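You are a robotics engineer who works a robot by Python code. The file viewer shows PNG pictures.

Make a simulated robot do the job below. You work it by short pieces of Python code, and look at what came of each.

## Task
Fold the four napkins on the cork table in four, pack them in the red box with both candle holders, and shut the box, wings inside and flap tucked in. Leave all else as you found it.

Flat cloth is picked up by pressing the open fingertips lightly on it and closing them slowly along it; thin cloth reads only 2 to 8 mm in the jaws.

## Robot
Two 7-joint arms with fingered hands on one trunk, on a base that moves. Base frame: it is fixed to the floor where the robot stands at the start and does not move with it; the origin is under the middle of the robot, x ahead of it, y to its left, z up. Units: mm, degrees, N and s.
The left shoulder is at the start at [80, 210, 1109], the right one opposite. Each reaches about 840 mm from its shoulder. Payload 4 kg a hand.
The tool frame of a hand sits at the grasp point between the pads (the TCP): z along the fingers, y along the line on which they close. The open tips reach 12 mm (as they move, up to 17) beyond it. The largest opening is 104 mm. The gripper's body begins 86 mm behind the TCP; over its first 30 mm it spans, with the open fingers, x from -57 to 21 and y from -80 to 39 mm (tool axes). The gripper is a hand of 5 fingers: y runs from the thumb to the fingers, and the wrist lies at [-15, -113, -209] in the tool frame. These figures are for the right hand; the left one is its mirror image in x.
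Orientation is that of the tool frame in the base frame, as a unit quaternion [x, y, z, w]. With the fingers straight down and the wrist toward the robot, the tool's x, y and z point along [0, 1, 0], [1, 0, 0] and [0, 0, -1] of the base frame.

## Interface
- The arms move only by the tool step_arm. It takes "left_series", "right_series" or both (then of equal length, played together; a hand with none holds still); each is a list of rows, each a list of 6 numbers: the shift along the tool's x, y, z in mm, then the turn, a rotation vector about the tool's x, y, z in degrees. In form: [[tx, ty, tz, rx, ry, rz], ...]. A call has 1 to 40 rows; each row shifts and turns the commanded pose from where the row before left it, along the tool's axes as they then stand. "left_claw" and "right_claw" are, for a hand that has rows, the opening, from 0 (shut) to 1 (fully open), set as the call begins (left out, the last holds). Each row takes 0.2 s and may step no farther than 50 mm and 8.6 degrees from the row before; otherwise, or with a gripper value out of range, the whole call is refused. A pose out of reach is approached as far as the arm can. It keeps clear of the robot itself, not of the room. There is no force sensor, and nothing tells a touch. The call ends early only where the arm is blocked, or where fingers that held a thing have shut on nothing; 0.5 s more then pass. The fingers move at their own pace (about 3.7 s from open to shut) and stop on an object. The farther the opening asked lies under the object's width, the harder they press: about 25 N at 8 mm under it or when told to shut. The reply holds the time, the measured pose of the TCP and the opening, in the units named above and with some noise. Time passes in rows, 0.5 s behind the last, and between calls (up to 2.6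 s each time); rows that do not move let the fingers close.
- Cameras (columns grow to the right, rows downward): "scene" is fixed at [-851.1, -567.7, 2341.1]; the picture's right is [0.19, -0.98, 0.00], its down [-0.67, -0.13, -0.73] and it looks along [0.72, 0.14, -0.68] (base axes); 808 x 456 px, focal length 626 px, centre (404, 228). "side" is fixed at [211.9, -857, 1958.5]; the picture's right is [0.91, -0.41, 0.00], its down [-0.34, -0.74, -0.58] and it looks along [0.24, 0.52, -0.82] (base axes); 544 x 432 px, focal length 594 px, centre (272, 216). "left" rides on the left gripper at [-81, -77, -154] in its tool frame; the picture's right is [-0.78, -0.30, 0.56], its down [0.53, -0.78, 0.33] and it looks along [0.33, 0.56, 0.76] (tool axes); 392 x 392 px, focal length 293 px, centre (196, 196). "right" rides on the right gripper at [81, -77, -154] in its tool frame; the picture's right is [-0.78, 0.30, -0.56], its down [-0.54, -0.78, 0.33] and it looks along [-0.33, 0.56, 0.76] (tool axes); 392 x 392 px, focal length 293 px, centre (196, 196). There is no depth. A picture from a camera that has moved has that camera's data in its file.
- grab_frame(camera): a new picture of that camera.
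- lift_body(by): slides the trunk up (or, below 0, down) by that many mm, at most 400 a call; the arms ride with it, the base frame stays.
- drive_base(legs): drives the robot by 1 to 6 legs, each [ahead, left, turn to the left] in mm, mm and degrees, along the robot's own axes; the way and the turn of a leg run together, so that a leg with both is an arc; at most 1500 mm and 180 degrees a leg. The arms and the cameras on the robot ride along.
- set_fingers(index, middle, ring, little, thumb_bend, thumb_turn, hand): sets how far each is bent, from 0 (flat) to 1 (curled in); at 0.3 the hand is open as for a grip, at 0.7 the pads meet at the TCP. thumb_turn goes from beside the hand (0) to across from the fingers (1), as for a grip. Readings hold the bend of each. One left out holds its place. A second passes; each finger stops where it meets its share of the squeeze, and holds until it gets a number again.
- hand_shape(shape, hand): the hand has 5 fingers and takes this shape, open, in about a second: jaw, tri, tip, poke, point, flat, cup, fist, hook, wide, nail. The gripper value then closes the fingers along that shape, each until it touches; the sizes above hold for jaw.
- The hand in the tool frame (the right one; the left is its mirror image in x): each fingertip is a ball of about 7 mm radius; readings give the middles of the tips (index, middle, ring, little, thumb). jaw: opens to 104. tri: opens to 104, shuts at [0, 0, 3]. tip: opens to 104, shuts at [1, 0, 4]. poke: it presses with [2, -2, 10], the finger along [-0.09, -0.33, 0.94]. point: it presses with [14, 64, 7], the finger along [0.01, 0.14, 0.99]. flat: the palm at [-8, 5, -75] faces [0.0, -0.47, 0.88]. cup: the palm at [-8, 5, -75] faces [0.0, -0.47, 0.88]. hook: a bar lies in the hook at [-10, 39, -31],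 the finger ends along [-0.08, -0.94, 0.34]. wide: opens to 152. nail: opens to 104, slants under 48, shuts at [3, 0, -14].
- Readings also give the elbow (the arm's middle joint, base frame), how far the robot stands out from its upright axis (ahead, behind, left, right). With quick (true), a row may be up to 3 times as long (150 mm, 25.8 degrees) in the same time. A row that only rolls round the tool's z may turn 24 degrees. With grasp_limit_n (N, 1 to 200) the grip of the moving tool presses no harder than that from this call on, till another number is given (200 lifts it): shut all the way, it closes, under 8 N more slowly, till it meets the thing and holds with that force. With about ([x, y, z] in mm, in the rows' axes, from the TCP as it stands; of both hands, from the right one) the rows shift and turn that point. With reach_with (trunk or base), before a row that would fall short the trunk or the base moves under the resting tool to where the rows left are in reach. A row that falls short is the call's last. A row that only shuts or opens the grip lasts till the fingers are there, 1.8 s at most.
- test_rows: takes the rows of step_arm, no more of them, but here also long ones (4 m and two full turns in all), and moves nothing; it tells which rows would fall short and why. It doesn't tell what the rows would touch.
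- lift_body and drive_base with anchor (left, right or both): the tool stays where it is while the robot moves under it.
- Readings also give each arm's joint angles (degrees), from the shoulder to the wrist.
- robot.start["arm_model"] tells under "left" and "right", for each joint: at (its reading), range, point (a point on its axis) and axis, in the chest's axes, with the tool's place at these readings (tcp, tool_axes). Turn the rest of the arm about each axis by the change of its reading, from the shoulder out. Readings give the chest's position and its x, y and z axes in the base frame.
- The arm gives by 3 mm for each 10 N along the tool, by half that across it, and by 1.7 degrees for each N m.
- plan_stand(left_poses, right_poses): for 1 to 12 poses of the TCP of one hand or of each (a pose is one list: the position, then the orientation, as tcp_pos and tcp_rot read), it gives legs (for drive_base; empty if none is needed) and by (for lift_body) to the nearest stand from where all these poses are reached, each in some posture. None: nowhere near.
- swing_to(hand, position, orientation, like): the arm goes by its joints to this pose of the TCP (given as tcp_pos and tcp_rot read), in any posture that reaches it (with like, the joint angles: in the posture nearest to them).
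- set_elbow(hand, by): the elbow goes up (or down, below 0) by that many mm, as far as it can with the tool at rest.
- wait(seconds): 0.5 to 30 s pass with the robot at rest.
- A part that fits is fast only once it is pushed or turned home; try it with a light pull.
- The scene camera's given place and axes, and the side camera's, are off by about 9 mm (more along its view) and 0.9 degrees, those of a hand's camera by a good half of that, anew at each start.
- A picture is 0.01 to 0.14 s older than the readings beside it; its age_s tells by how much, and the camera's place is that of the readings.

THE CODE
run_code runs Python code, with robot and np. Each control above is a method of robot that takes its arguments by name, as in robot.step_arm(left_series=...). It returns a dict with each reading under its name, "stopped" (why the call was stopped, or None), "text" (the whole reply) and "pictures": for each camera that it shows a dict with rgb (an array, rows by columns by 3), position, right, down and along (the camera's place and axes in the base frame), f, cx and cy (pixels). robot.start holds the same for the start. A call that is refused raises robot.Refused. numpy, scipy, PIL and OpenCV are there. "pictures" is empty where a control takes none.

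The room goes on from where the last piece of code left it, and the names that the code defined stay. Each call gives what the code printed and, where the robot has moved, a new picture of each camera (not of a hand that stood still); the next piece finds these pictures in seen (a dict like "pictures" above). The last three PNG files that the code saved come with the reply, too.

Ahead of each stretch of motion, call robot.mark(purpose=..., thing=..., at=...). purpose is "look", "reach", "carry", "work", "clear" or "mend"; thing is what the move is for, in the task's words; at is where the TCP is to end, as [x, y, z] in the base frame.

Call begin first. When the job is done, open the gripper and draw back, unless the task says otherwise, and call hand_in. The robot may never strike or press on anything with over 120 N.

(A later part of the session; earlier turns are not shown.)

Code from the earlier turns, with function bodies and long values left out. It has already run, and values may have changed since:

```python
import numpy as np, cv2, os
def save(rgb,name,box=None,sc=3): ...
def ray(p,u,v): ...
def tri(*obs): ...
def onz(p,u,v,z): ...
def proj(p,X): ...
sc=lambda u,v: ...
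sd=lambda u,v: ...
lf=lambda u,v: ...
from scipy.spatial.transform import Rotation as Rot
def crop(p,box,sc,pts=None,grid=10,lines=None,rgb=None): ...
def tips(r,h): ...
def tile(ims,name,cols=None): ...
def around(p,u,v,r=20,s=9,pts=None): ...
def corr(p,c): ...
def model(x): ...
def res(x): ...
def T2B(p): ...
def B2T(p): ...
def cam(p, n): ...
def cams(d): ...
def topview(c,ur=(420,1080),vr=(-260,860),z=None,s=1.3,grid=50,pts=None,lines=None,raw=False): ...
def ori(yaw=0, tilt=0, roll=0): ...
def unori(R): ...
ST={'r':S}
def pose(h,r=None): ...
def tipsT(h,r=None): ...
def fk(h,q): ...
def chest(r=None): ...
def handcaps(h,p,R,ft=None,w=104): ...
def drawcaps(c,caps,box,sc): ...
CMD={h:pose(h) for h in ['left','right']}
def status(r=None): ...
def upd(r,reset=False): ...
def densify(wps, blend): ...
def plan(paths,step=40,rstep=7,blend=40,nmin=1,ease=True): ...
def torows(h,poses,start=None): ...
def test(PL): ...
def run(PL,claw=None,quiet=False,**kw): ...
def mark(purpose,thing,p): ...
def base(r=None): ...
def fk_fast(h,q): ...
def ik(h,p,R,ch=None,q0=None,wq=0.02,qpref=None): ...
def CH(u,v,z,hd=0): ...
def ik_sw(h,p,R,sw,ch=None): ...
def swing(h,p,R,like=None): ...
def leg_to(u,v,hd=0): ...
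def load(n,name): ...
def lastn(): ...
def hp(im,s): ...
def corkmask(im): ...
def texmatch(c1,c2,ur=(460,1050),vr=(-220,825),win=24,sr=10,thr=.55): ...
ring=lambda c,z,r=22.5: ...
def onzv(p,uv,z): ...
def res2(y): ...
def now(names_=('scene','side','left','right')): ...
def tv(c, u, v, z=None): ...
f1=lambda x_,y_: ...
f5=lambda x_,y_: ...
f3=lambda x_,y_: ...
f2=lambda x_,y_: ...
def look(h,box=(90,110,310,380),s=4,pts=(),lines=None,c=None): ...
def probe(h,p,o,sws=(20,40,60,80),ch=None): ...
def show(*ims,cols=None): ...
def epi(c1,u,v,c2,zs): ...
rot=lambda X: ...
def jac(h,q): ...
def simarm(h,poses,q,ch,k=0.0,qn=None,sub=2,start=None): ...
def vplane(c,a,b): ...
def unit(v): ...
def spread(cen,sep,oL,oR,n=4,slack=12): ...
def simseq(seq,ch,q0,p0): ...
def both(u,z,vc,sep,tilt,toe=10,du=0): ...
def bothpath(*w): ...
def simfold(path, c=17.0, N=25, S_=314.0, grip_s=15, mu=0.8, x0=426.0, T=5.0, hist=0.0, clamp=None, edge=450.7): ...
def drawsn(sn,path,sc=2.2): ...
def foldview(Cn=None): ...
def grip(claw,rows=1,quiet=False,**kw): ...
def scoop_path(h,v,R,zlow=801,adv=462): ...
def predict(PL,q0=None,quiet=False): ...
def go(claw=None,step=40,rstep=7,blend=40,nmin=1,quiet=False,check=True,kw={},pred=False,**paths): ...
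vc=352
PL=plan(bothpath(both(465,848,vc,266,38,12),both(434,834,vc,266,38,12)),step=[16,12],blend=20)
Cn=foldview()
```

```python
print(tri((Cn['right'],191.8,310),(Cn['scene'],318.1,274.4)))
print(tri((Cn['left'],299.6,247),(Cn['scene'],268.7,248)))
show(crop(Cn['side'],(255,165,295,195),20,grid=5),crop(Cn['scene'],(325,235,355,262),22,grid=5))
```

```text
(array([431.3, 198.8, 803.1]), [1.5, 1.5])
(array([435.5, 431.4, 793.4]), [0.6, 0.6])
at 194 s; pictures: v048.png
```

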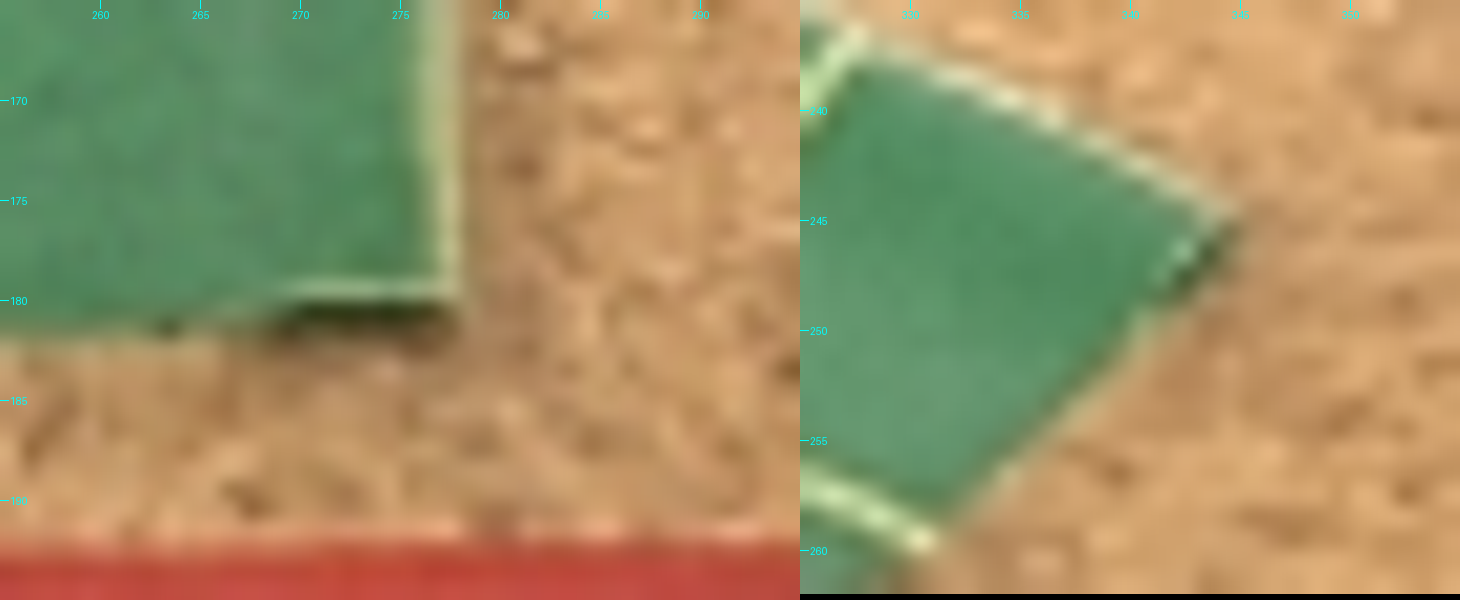

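```python
q0={h:ST['r'][h+'_joint angles'] for h in ('left','right')};p0=dict(CMD)
def handgap(pl,Rl,pr,Rr,wl=40,wr=40):
    A=handcaps('left',np.array(pl,float),Rl,w=wl);B=handcaps('right',np.array(pr,float),Rr,w=wr)
    t=np.linspace(0,1,8)[:,None]
    best=(1e9,)
    for i,(a,b,r) in enumerate(A):
        for j,(c_,d,s) in enumerate(B):
            D=np.linalg.norm((a+(b-a)*t)[:,None]-(c_+(d-c_)*t)[None],axis=-1).min()-r-s
            if D<best[0]:best=(round(D),i,j)
    return best
seq=[('rel',dict(left=[((405,485,836),ori(-12,38)),((450,400,900),ori(-16,15)),((568,219,870),ori(-20,-10))],right=[((405,219,830),ori(12,40)),((410,219,818),ori(12,45)),((420,219,813),ori(12,45))])),
('in',dict(left=[((565,219,833),ori(-20,-10))],right=[((461,219,813),ori(12,45))])),
('up',dict(left=[((565,245,905),ori(-40,0))],right=[((441,245,905),ori(12,55,-35))])),
('mid',dict(left=[((565,355,940),ori(-62,10))],right=[((441,355,940),ori(12,65,-75))])),
('end',dict(left=[((565,450,880),ori(-75,20)),((565,490,838),ori(-80,25))],right=[((441,450,880),ori(12,70,-100)),((441,490,838),ori(12,70,-110))]))]
simseq(seq,chest(),q0,p0)
for n,d in seq: print(n,handgap(*d['left'][-1],*d['right'][-1]))
```

```text
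rel      left  q [-15  81 -64  32  52 -71  25] elb [ 298  476 1057] minz 891 maxv 745 marg [ 14  43  26  25 112  38 117] j6max -32 j2min 40
rel      right q [ 102   28 -135  112  -50  -27   71] elb [-35 -29 855] minz 855 maxv -29 marg [  4  92  10  29 113  77 100] j6max -27 j2min 28
in       left  q [-15  77 -65  32  50 -67  26] elb [ 294  478 1039] minz 1039 maxv 478 marg [ 92  45  82  30 113  46 146] j6max -67 j2min 77
in       right q [  90   23 -119  106  -40  -24   61] elb [ -6 -10 842] minz 842 maxv -10 marg [ 11  89  20  38 119  90 106] j6max -24 j2min 23
up       left  q [ -1  77 -61  52  57 -67   6] elb [ 299  550 1035] minz 1035 maxv 550 marg [ 93  47  82  32 107  48 147] j6max -67 j2min 77
up       right q [  76   26 -117  117  -51  -37   35] elb [ 26 -23 848] minz 842 maxv -11 marg [ 18  89  28  30 113  78 113] j6max -25 j2min 23
mid      left  q [ 18  72 -51  59  78 -71 -33] elb [ 273  637 1009] minz 1009 maxv 637 marg [ 89  48  86  51  86  44 139] j6max -66 j2min 72
mid      right q [ 33  29 -93 110 -49 -46  -5] elb [120  20 851] minz 841 maxv 20 marg [ 33  89  32  30 112  69 140] j6max -38 j2min 23
end      left  q [ 24  66 -41  28  99 -86 -90] elb [247 659 976] minz 971 maxv 663 marg [81 53 96 26 65 29 82] j6max -71 j2min 64
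end      right q [ -5  39 -85  78 -48 -56 -16] elb [197 114 879] minz 853 maxv 114 marg [ 77  85  55  39 114  59 156] j6max -47 j2min 29
rel (91, 14, 3)
in (40, 14, 3)
up (60, 13, 3)
mid (70, 17, 6)
end (89, 12, 5)
at 194 s; pictures: none, as the robot has not moved
```

```python
mark('reach','green napkin',(572,219,862))
go(left=[((420,487,834),ori(-12,38)),((422,470,872),ori(-13,30)),((500,340,900),ori(-17,8)),((573,219,864),ori(-20,-12))],
   right=[((431,219,833),ori(12,41)),((431,219,826),ori(12,43)),((432,219,818),ori(12,45)),((436,219,813),ori(12,45))],
   claw=dict(left=.29,right=.52),step=[3.0,22,40,30],blend=30,pred=True)
r=ST['r'];print(r['left_fingertips'],r['right_fingertips']);print(tipsT('left').round(1));print(tipsT('right').round(1))
Cn=now()
show(crop(Cn['side'],(205,100,325,200),7),crop(Cn['scene'],(265,190,375,290),7),look('left',(100,150,320,370),4,c=Cn['left']),look('right',(60,150,280,370),4,c=Cn['right']),cols=2)
```

```text
pred left q [-18  83 -65  24  56 -70  21] elb [ 296.  461. 1067.] counter gap 49 table/box gap 185 margins [ 15  41  27  22 108  40 117] max j6 -32 min j2 40
 pred right q [  98   26 -129  109  -46  -26   67] elb [-24. -22. 849.] counter gap 830 table/box gap 363 margins [  9  92  17  31 118  76 105] max j6 -26 min j2 26
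t=198.4 stopped=None base [-72. 319.] hd 0.3 chest z 1113
  left [573.2 218.2 864. ] [-20.1 -12.   -0.1] w 30.7 err [ 0.2 -0.8  0. ] elb [ 298.  467. 1067.] q [-17  83 -66  27  56 -70  22]
  right [435.7 218.7 812.9] [12.  44.9  0. ] w 54.4 err [-0.3 -0.3 -0.1] elb [ -5. -48. 860.] q [  90   30 -127  110  -49  -31   75]
[[-5.6, 22.1, 3.8], [11.3, 22.7, 4.0], [25.7, 23.1, -0.1], [42.4, 24.7, -11.8], [0.4, -23.3, 2.2]] [[6.2, 33.6, 4.0], [-10.1, 32.7, 4.6], [-27.3, 34.5, 0.0], [-41.8, 37.1, -12.0], [0.0, -35.4, 3.1]]
[[590.8 205.8 855.7]
 [597.1 221.5 855.3]
 [603.2 234.6 859.2]
 [612.7 248.9 870.3]
 [551.5 226.6 866.7]]
[[460.5 230.3 833.8]
 [463.7 214.3 832.7]
 [465.3 197.1 837.2]
 [461.8 181.5 847.6]
 [413.3 214.  785.7]]
at 198 s; pictures: scene, right, left, side, v049.png
```

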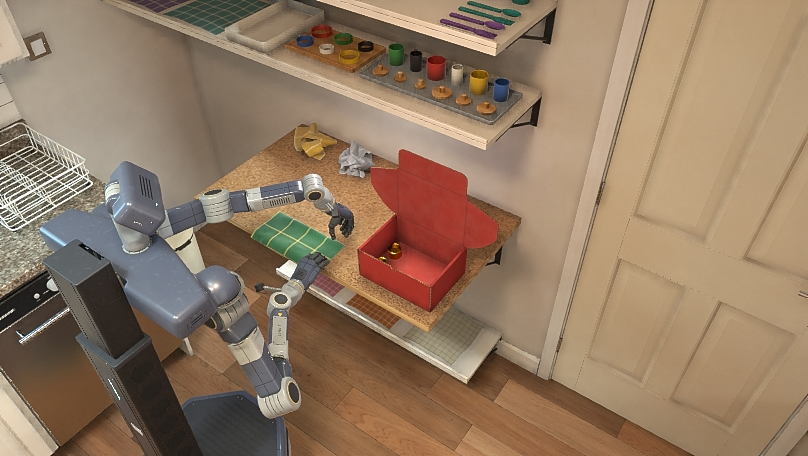

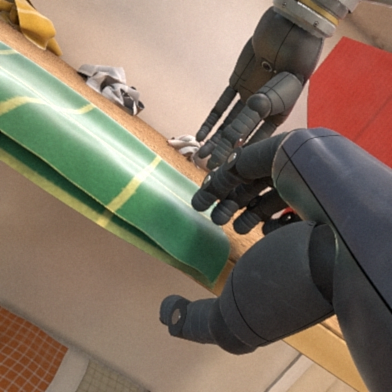

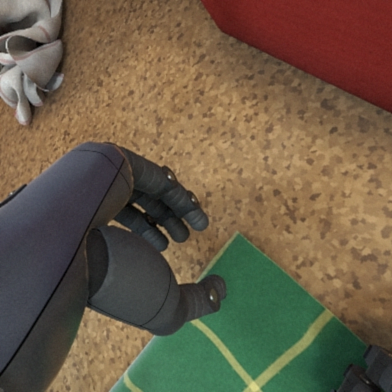

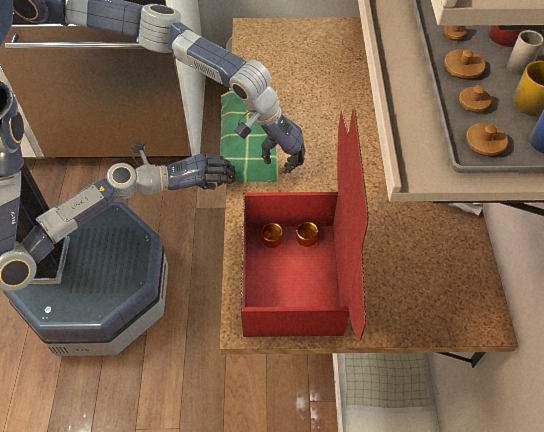

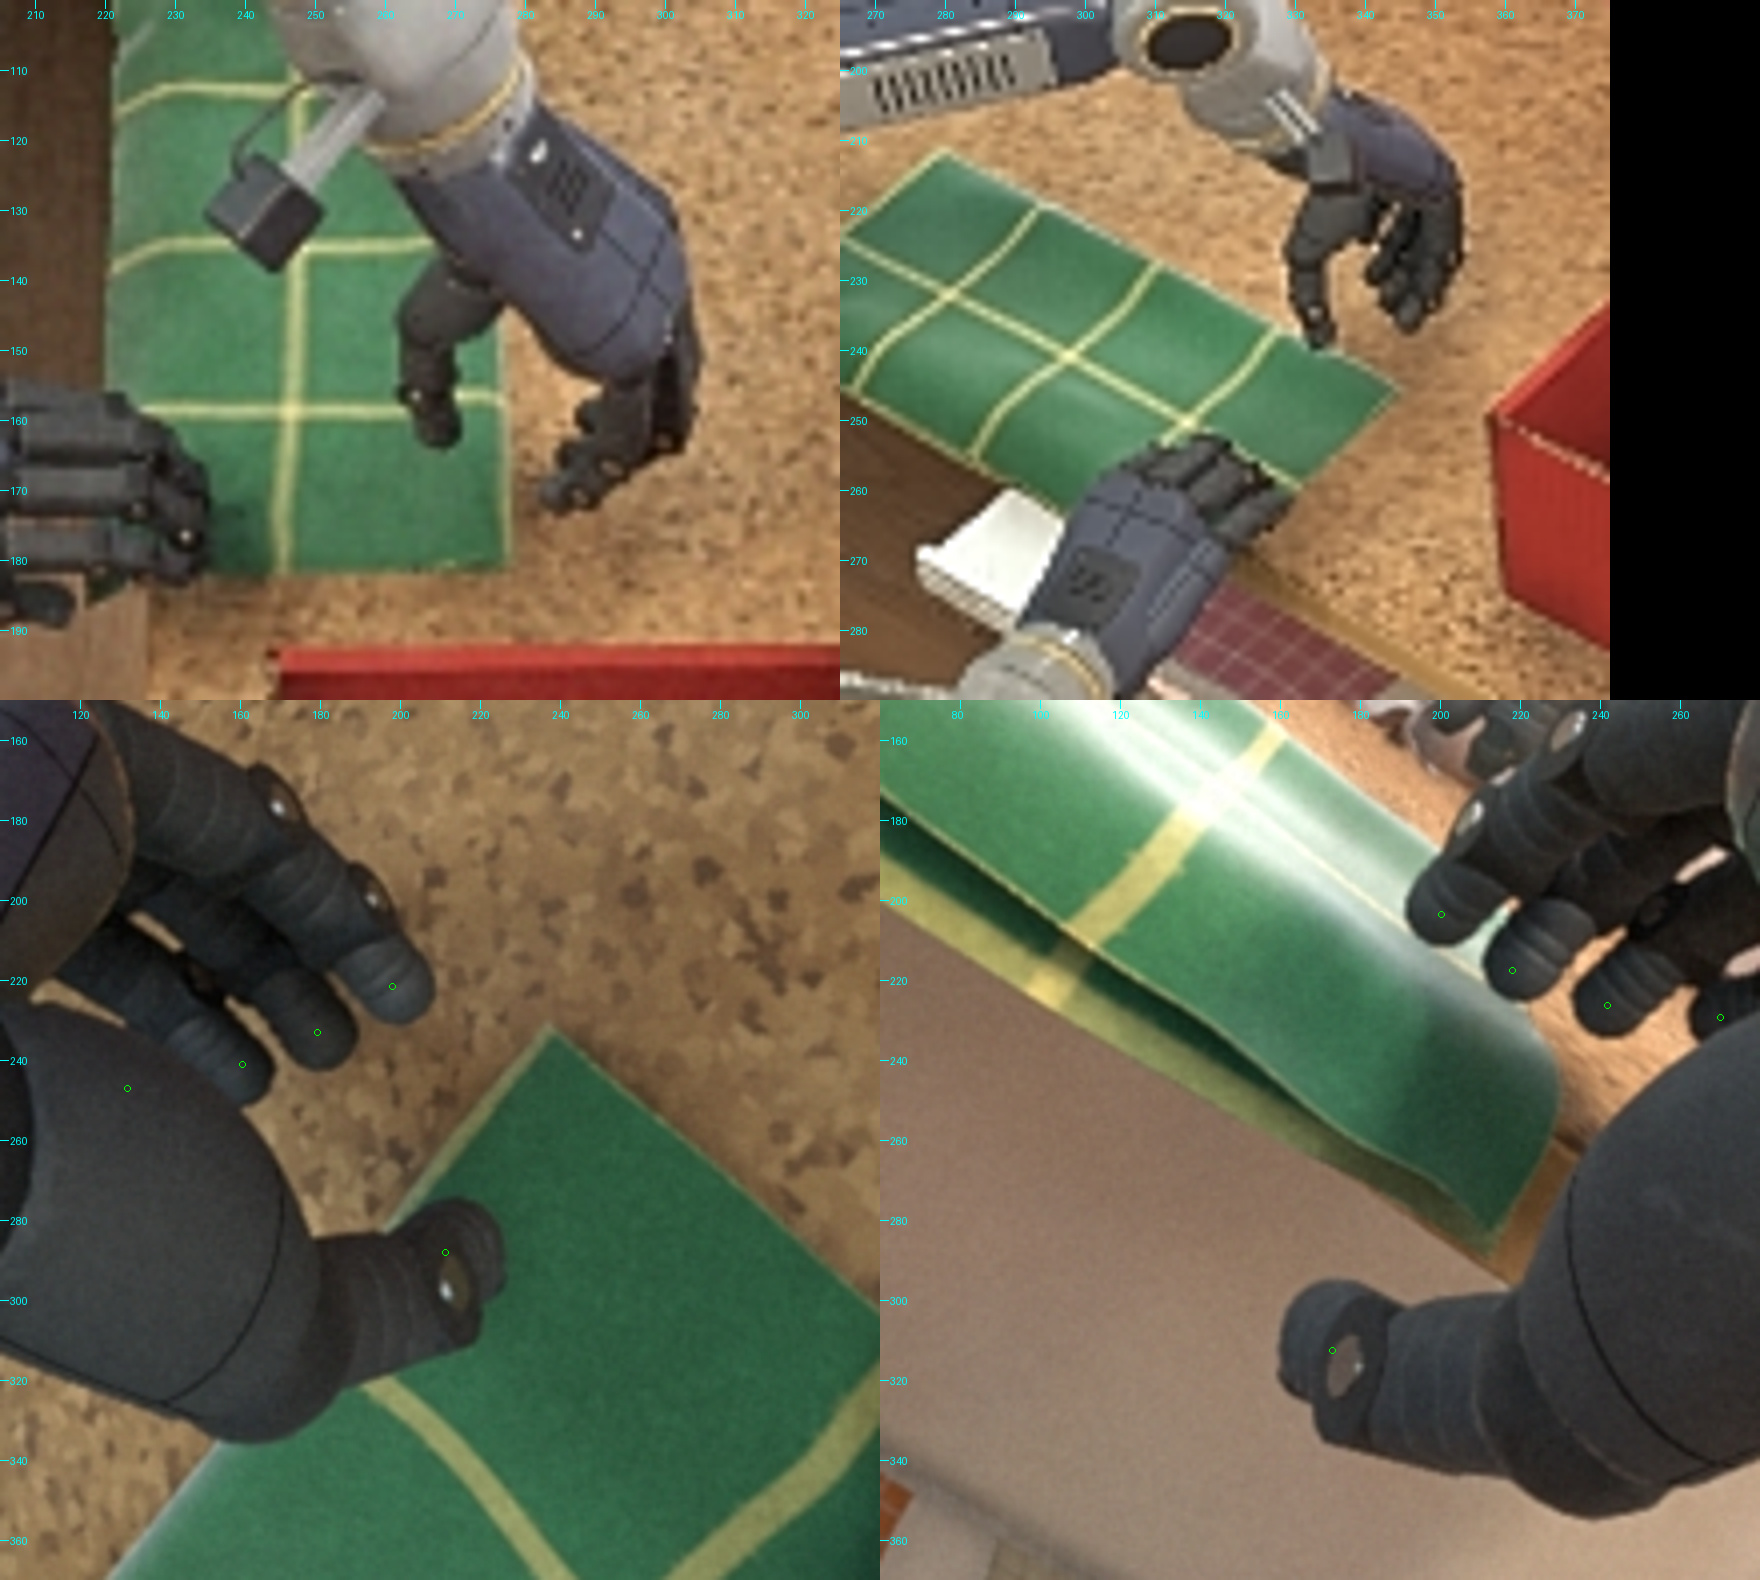

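```python
print('far',tri((Cn['left'],237.2,231),(Cn['side'],278,181),(Cn['scene'],344.7,245.6)))
print('far',tri((Cn['left'],237.2,231),(Cn['side'],278,181)),tri((Cn['left'],237.2,231),(Cn['scene'],344.7,245.6)))
show(crop(Cn['side'],(255,150,295,190),20,grid=5),crop(Cn['scene'],(320,230,355,262),24,grid=5),crop(Cn['side'],(205,165,245,200),20,grid=5),crop(Cn['right'],(0,30,200,200),4,grid=20),cols=2)
# intersect right-cam rays with v planes
def onv(c,x,y,v):
    o,d=ray(c,x,y);return (o+d*(v-o[1])/d[1]).round(1)
print(onv(Cn['right'],212,289,198.8),onv(Cn['right'],213,285,198.8),onv(Cn['right'],102,226,274),onv(Cn['right'],109,209,274))
```

```text
far (array([575.7, 199.7, 821.9]), [0.8, 0.5, 1.3])
far (array([575.9, 198.9, 822.3]), [0.1, 0.1]) (array([574.8, 199.2, 823.6]), [0.9, 0.9])
[430.5 198.8 802. ] [433.2 198.8 803.3] [474.2 274.  776.4] [432.7 274.  805.6]
at 198 s; pictures: v050.png
```

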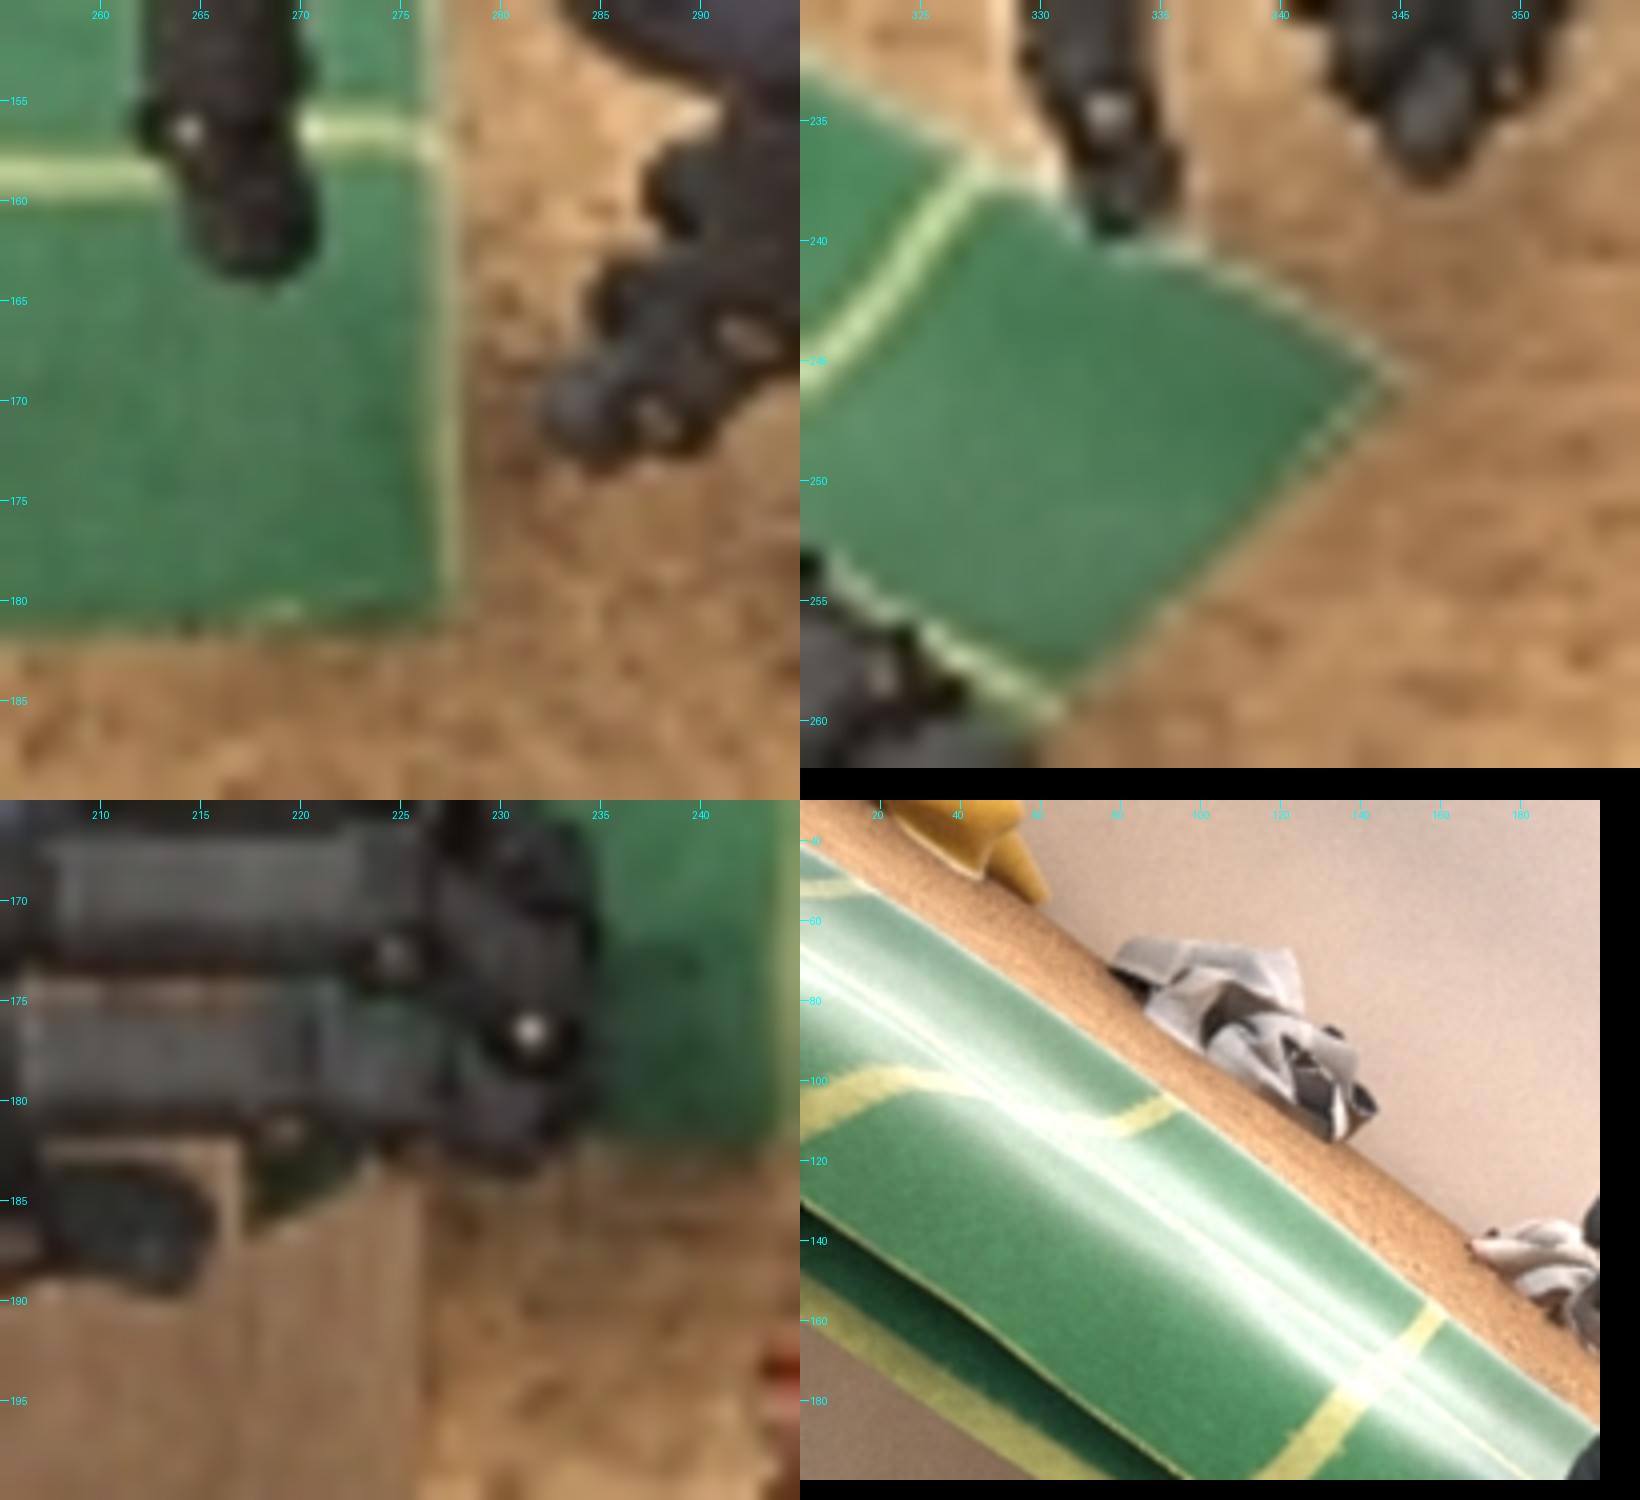

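```python
def closemove(targets,n=8,hold=3,limit=10,quiet=False):
    PL={}
    for h,(p,R) in targets.items():
        p0,R0_=CMD[h];p=np.array(p,float);dR=(R0_.inv()*R).as_rotvec()
        ts=list(np.linspace(0,1,n+1)[1:])+[1]*hold
        PL[h]=[(p0+(p-p0)*t,R0_*Rot.from_rotvec(dR*t)) for t in ts]
    return run(PL,{h:0 for h in targets},quiet,grasp_limit_n=limit)
mark('reach','green napkin',(444,219,828))
go(right=[((461,219,813.5),ori(12,45))],step=10,quiet=True)
print(tipsT('right').round(1))
im0=look('right',(60,150,280,370),4)
closemove({'right':((444,219,828),ori(12,45))})
print(tipsT('right').round(1))
Cn=now()
show(im0,look('right',(60,150,280,370),4,c=Cn['right']),crop(Cn['side'],(205,130,305,200),8),cols=2)
```

```text
[[485.6 231.2 834.6]
 [488.8 215.2 833.5]
 [490.5 198.  838. ]
 [487.  182.4 848.4]
 [438.5 214.9 786.5]]
t=202.4 stopped=None base [-72. 319.] hd 0.3 chest z 1113
  left [573.3 218.5 864. ] [-20.1 -12.   -0.1] w 30.7 err [ 0.3 -0.5  0. ] elb [ 298.  467. 1067.] q [-17  83 -66  27  56 -70  22]
  right [443.3 219.4 828.7] [12. 45. -0.] w 0.0 err [-0.7  0.4  0.7] elb [  8. -50. 861.] q [  85   31 -122  112  -44  -33   71]
[[449.4 226.7 828.3]
 [454.2 209.6 830.2]
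 [448.3 193.2 828.5]
 [445.1 177.2 838.4]
 [439.9 218.6 819.3]]
at 202 s; pictures: scene, right, side, v051.png
```

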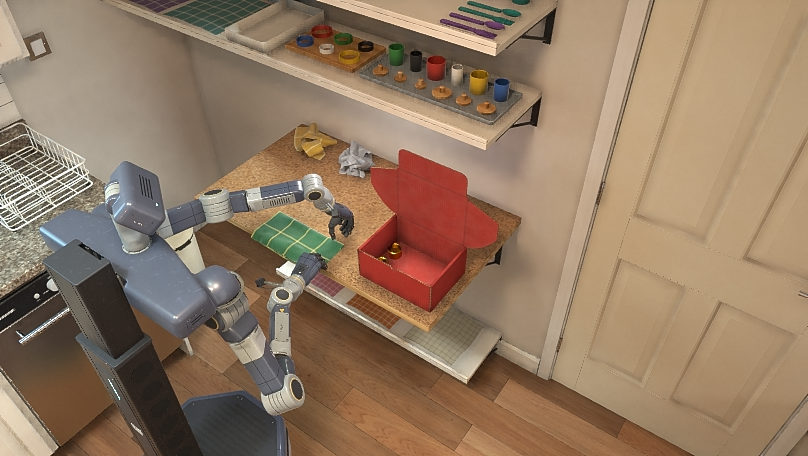

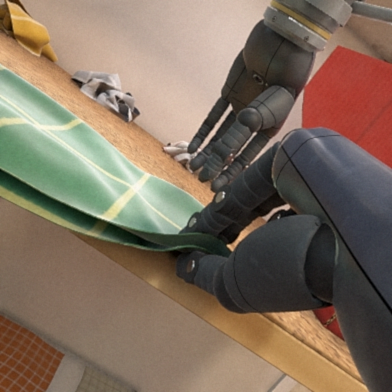

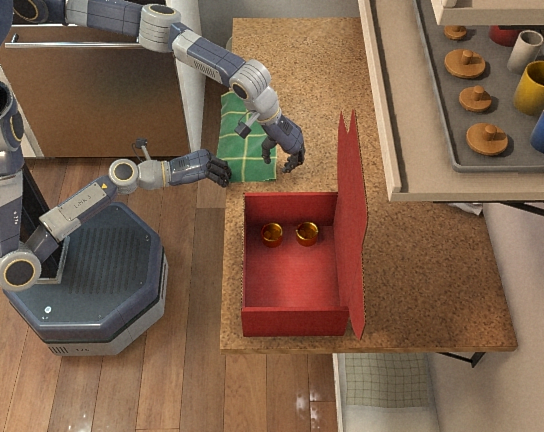

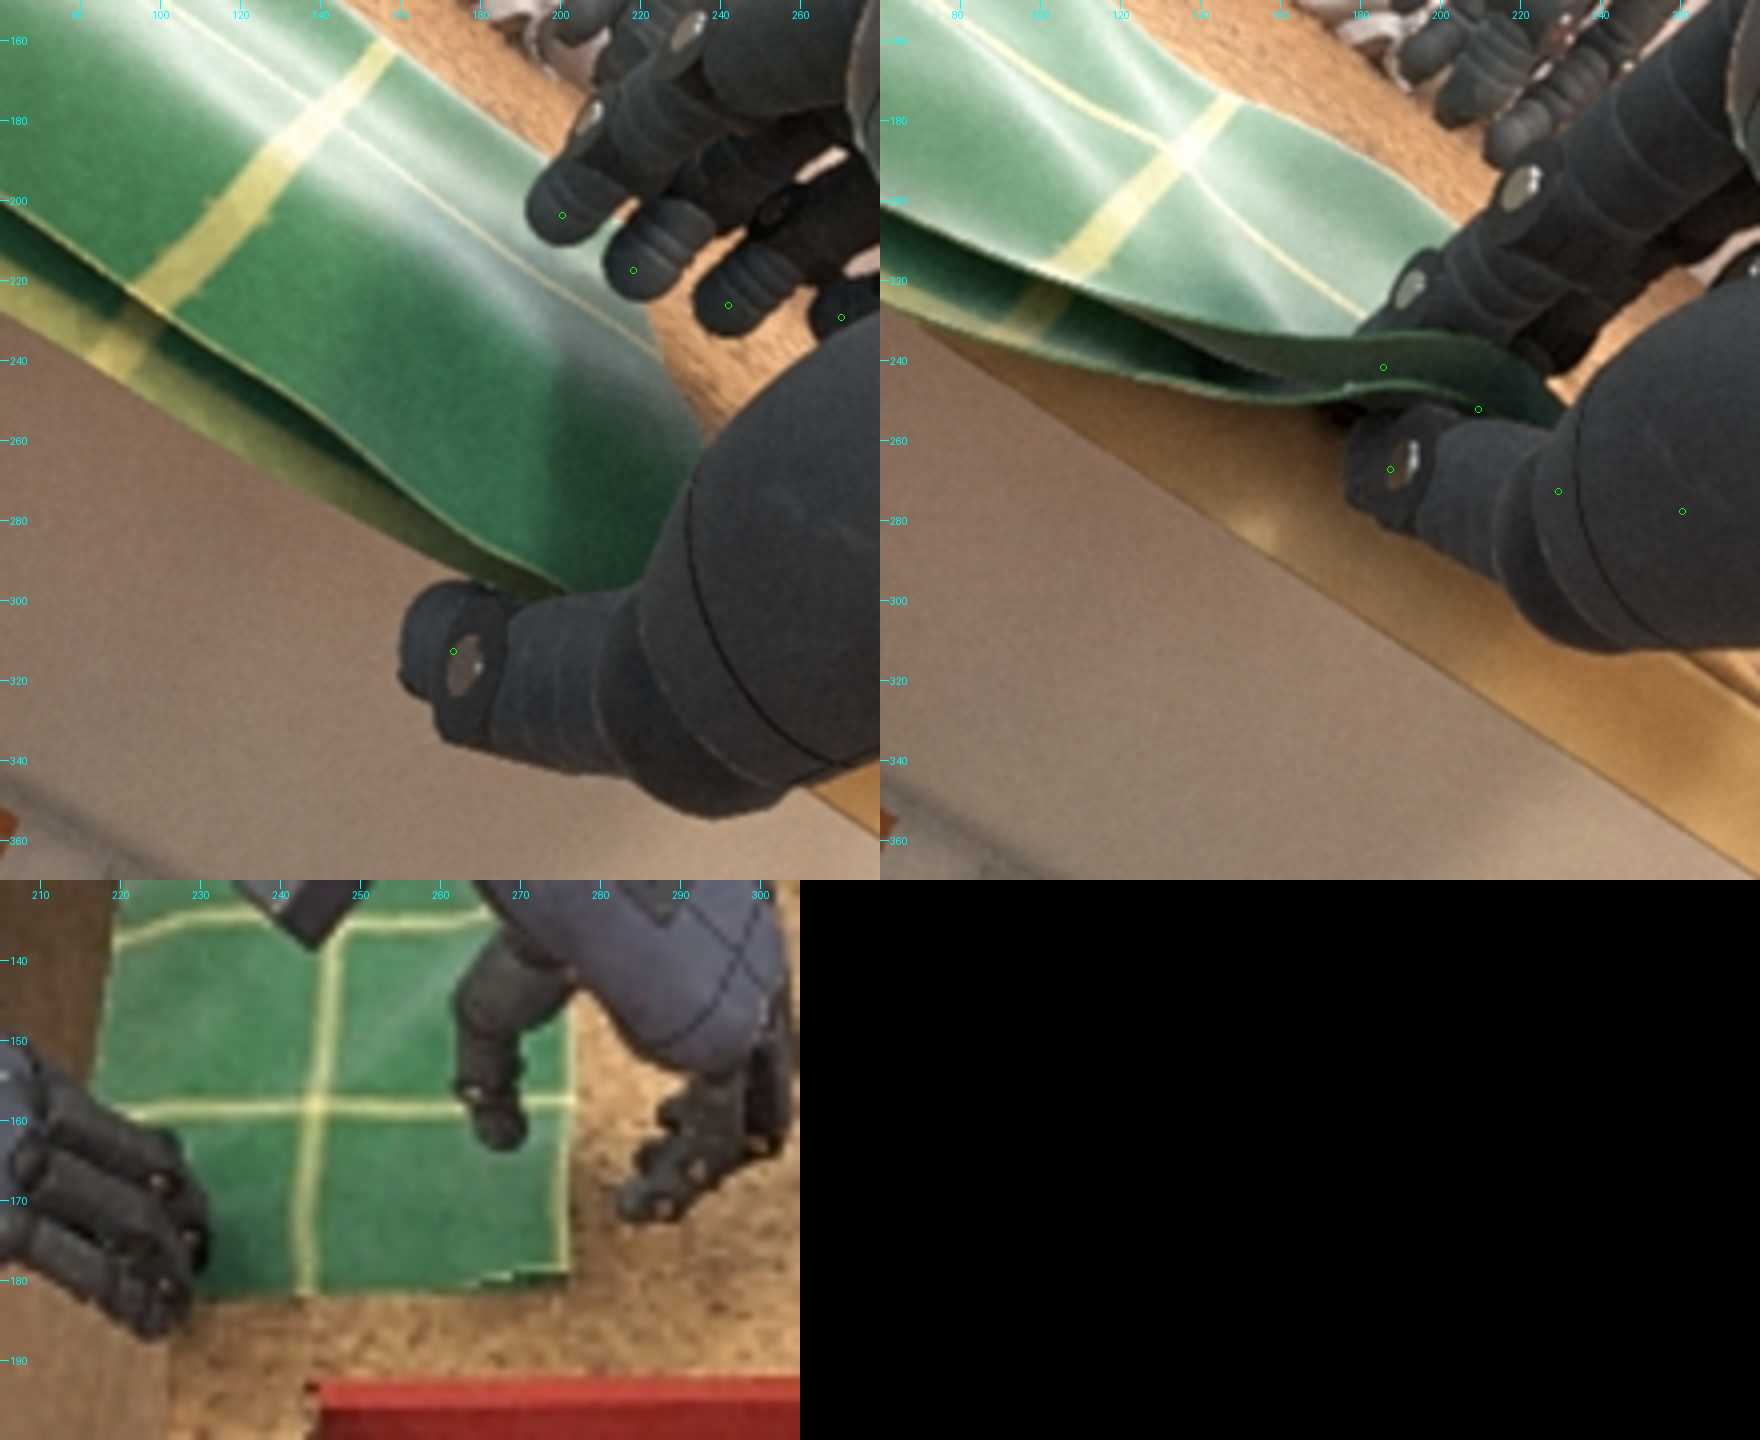

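```python
print(tri((Cn['left'],237.2,231),(Cn['side'],276,178.7)))
pr,Rr=(446,262,920),ori(12,55,-35)
print(handgap(*CMD['left'],pr,Rr,30,0))
mark('work','green napkin',pr)
go(right=[((444,228,872),ori(12,48,-15)),(pr,Rr)],step=16,blend=25,pred=True)
Cn=now()
show(crop(Cn['side'],(205,100,325,200),7),crop(Cn['scene'],(265,190,375,290),7),look('left',(100,130,392,392),3.2,c=Cn['left']),look('right',(60,130,330,392),3.2,c=Cn['right']),cols=2)
```

```text
(array([571.3, 196.4, 834.9]), [0.5, 0.5])
(75, 12, 5)
 pred right q [  59   34 -108  117  -48  -49   39] elb [ 83. -41. 866.] counter gap 849 table/box gap 295 margins [ 23  90  26  30 116  66 103] max j6 -33 min j2 31
t=204.8 stopped=None base [-72. 319.] hd 0.3 chest z 1113
  left [573.4 218.4 864. ] [-20.1 -12.   -0.1] w 30.7 err [ 0.4 -0.6  0. ] elb [ 298.  467. 1067.] q [-17  83 -66  27  56 -70  22]
  right [445.6 261.2 920.5] [ 11.9  55.2 -35. ] w 0.0 err [-0.4 -0.8  0.5] elb [ 79. -40. 864.] q [  60   33 -108  118  -48  -48   38]
at 205 s; pictures: scene, right, side, v052.png
```

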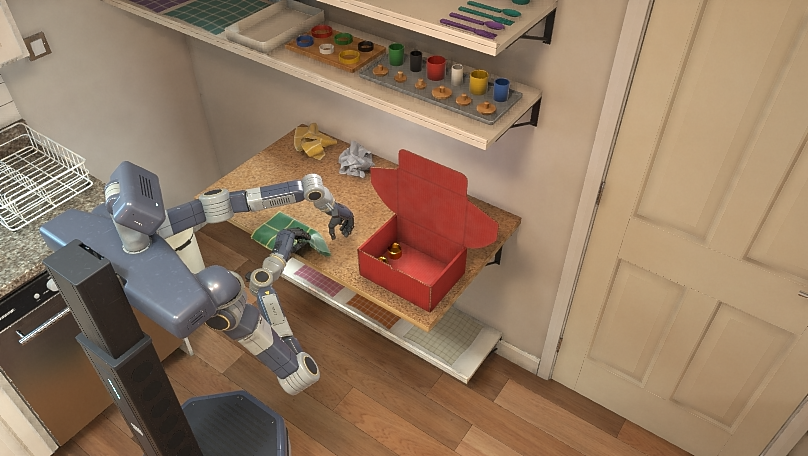

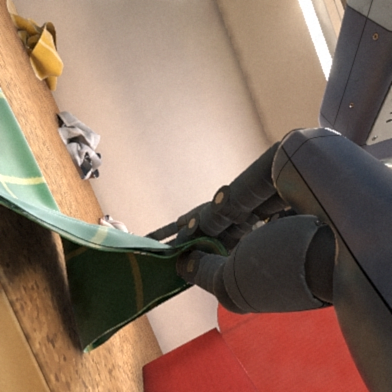

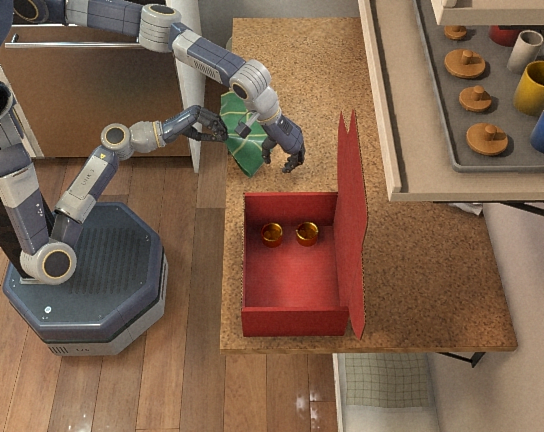

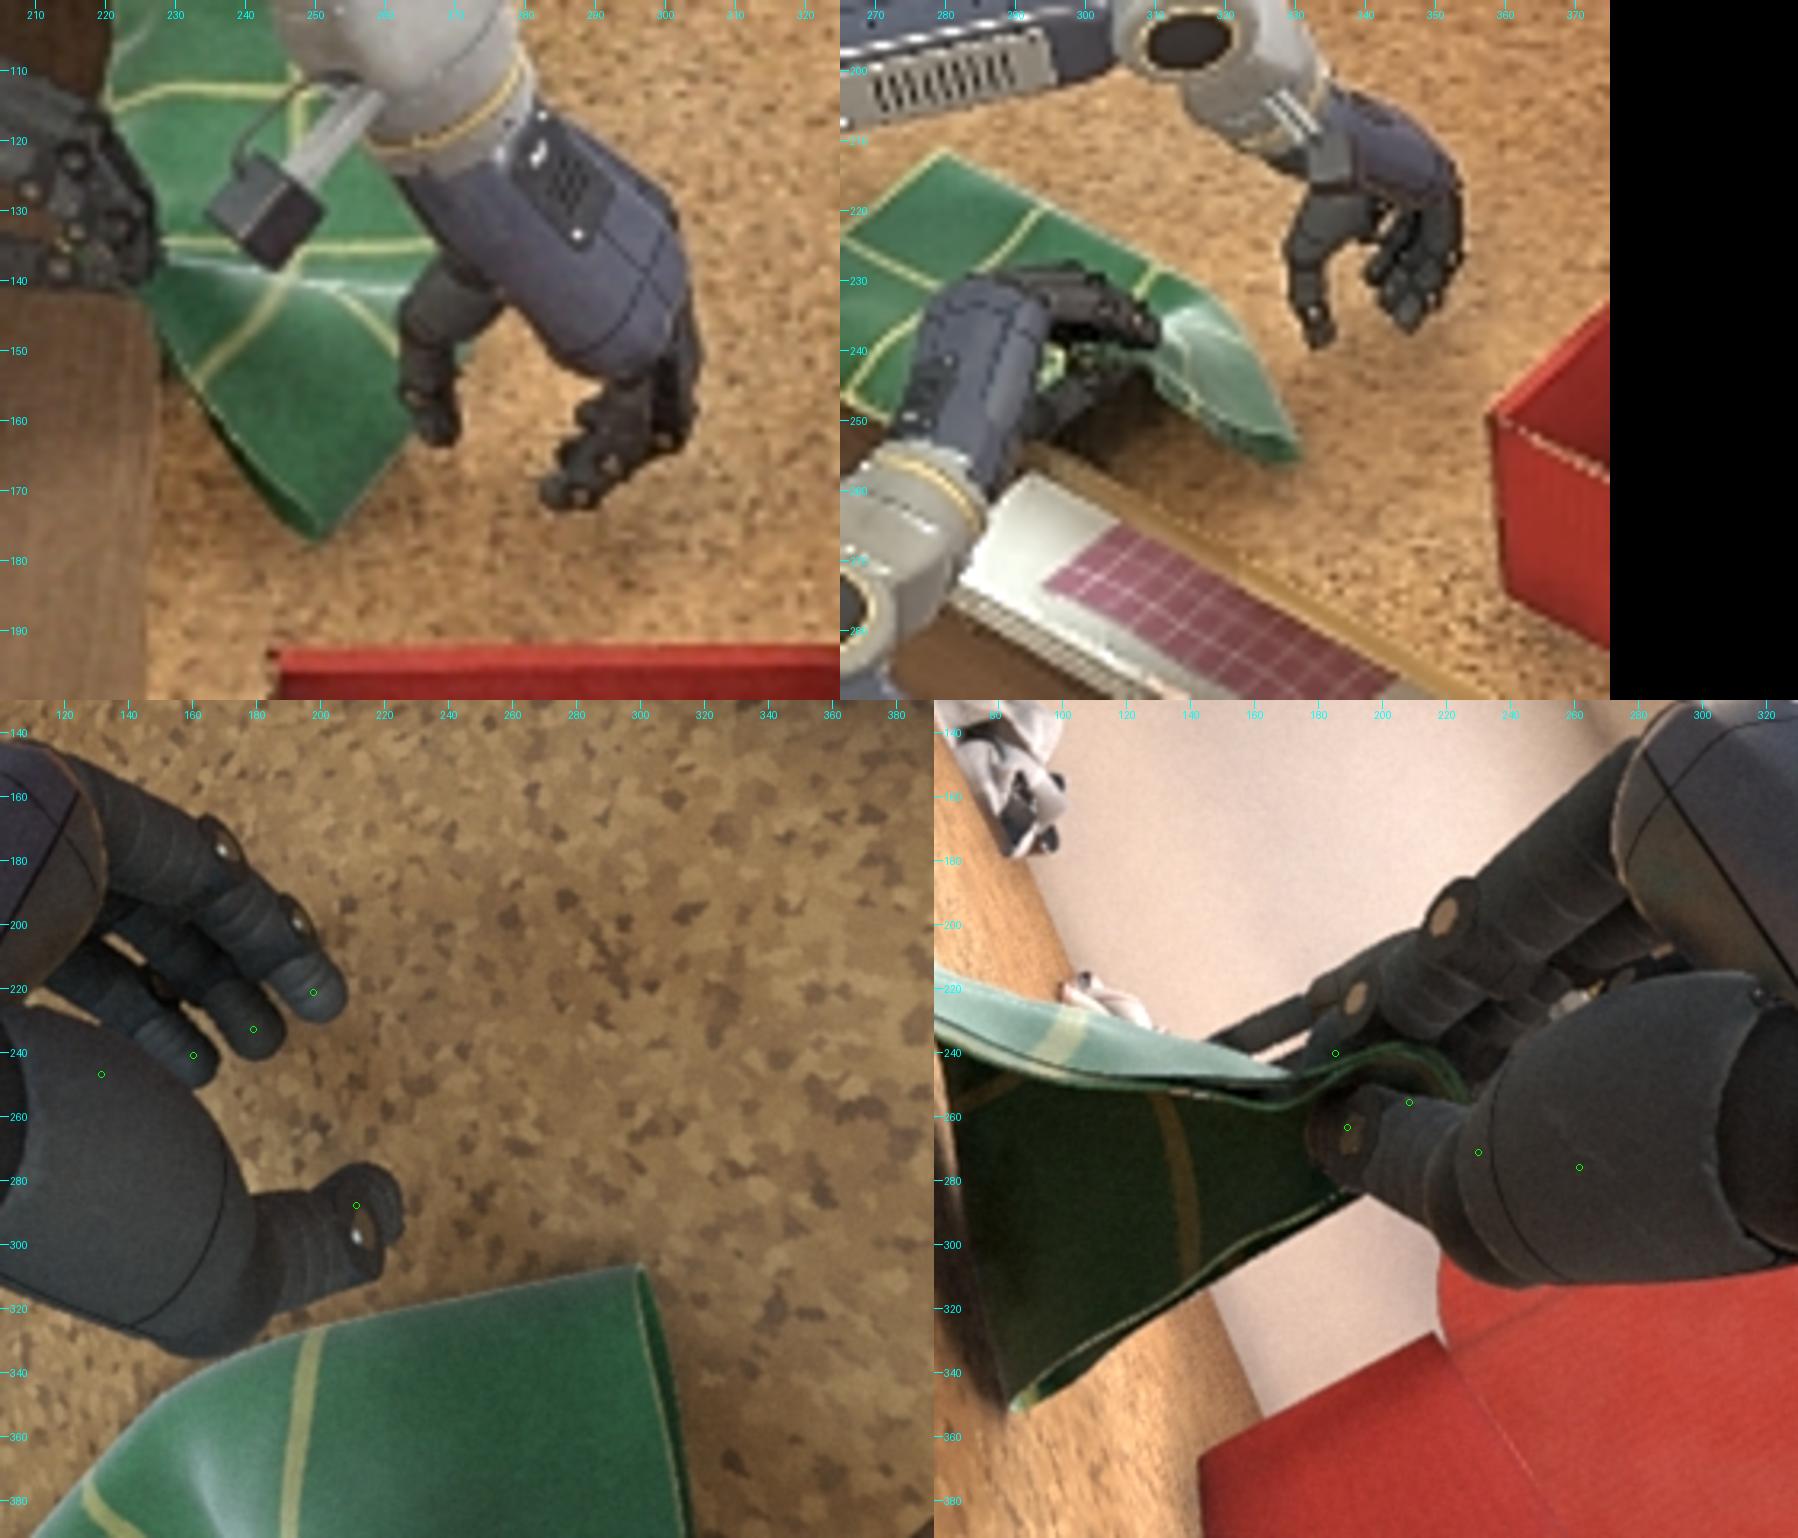

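```python
F,_=tri((Cn['left'],300,307),(Cn['side'],250.3,177),(Cn['scene'],330.5,255),(Cn['right'],84.5,351.5));print('F',F,_)
print('F2',tri((Cn['left'],300,307),(Cn['right'],84.5,351.5)))
Em,_=tri((Cn['side'],233.8,155.3),(Cn['right'],141,309));print('edge mid',Em,_)
Fm,_=tri((Cn['left'],199.5,326),(Cn['right'],84.5,351.5));
Xc,_=tri((Cn['side'],245.5,143.5),(Cn['right'],133,252));print(Xc,_)
print('fold line at check',onz(Cn['left'],199.5,326,826),onz(Cn['left'],199.5,326,832),onz(Cn['left'],148,350,830))
show(crop(Cn['right'],(20,200,220,380),5,grid=20),crop(Cn['side'],(220,125,280,185),15,grid=5),crop(Cn['scene'],(300,222,340,262),20,grid=5),crop(Cn['left'],(100,280,340,392),4,grid=20),cols=2)
```

```text
F [510.  209.9 823.5] [1.8, 1.7, 1.1, 1.2]
F2 (array([510.9, 209.3, 821.9]), [0.9, 0.9])
edge mid [470.6 235.3 876. ] [0.3, 0.3]
[498.4 266.6 883.2] [0.2, 0.2]
fold line at check [551.4 271.7 826. ] [550.1 268.3 832. ] [569.4 318.1 830. ]
at 205 s; pictures: v053.png
```

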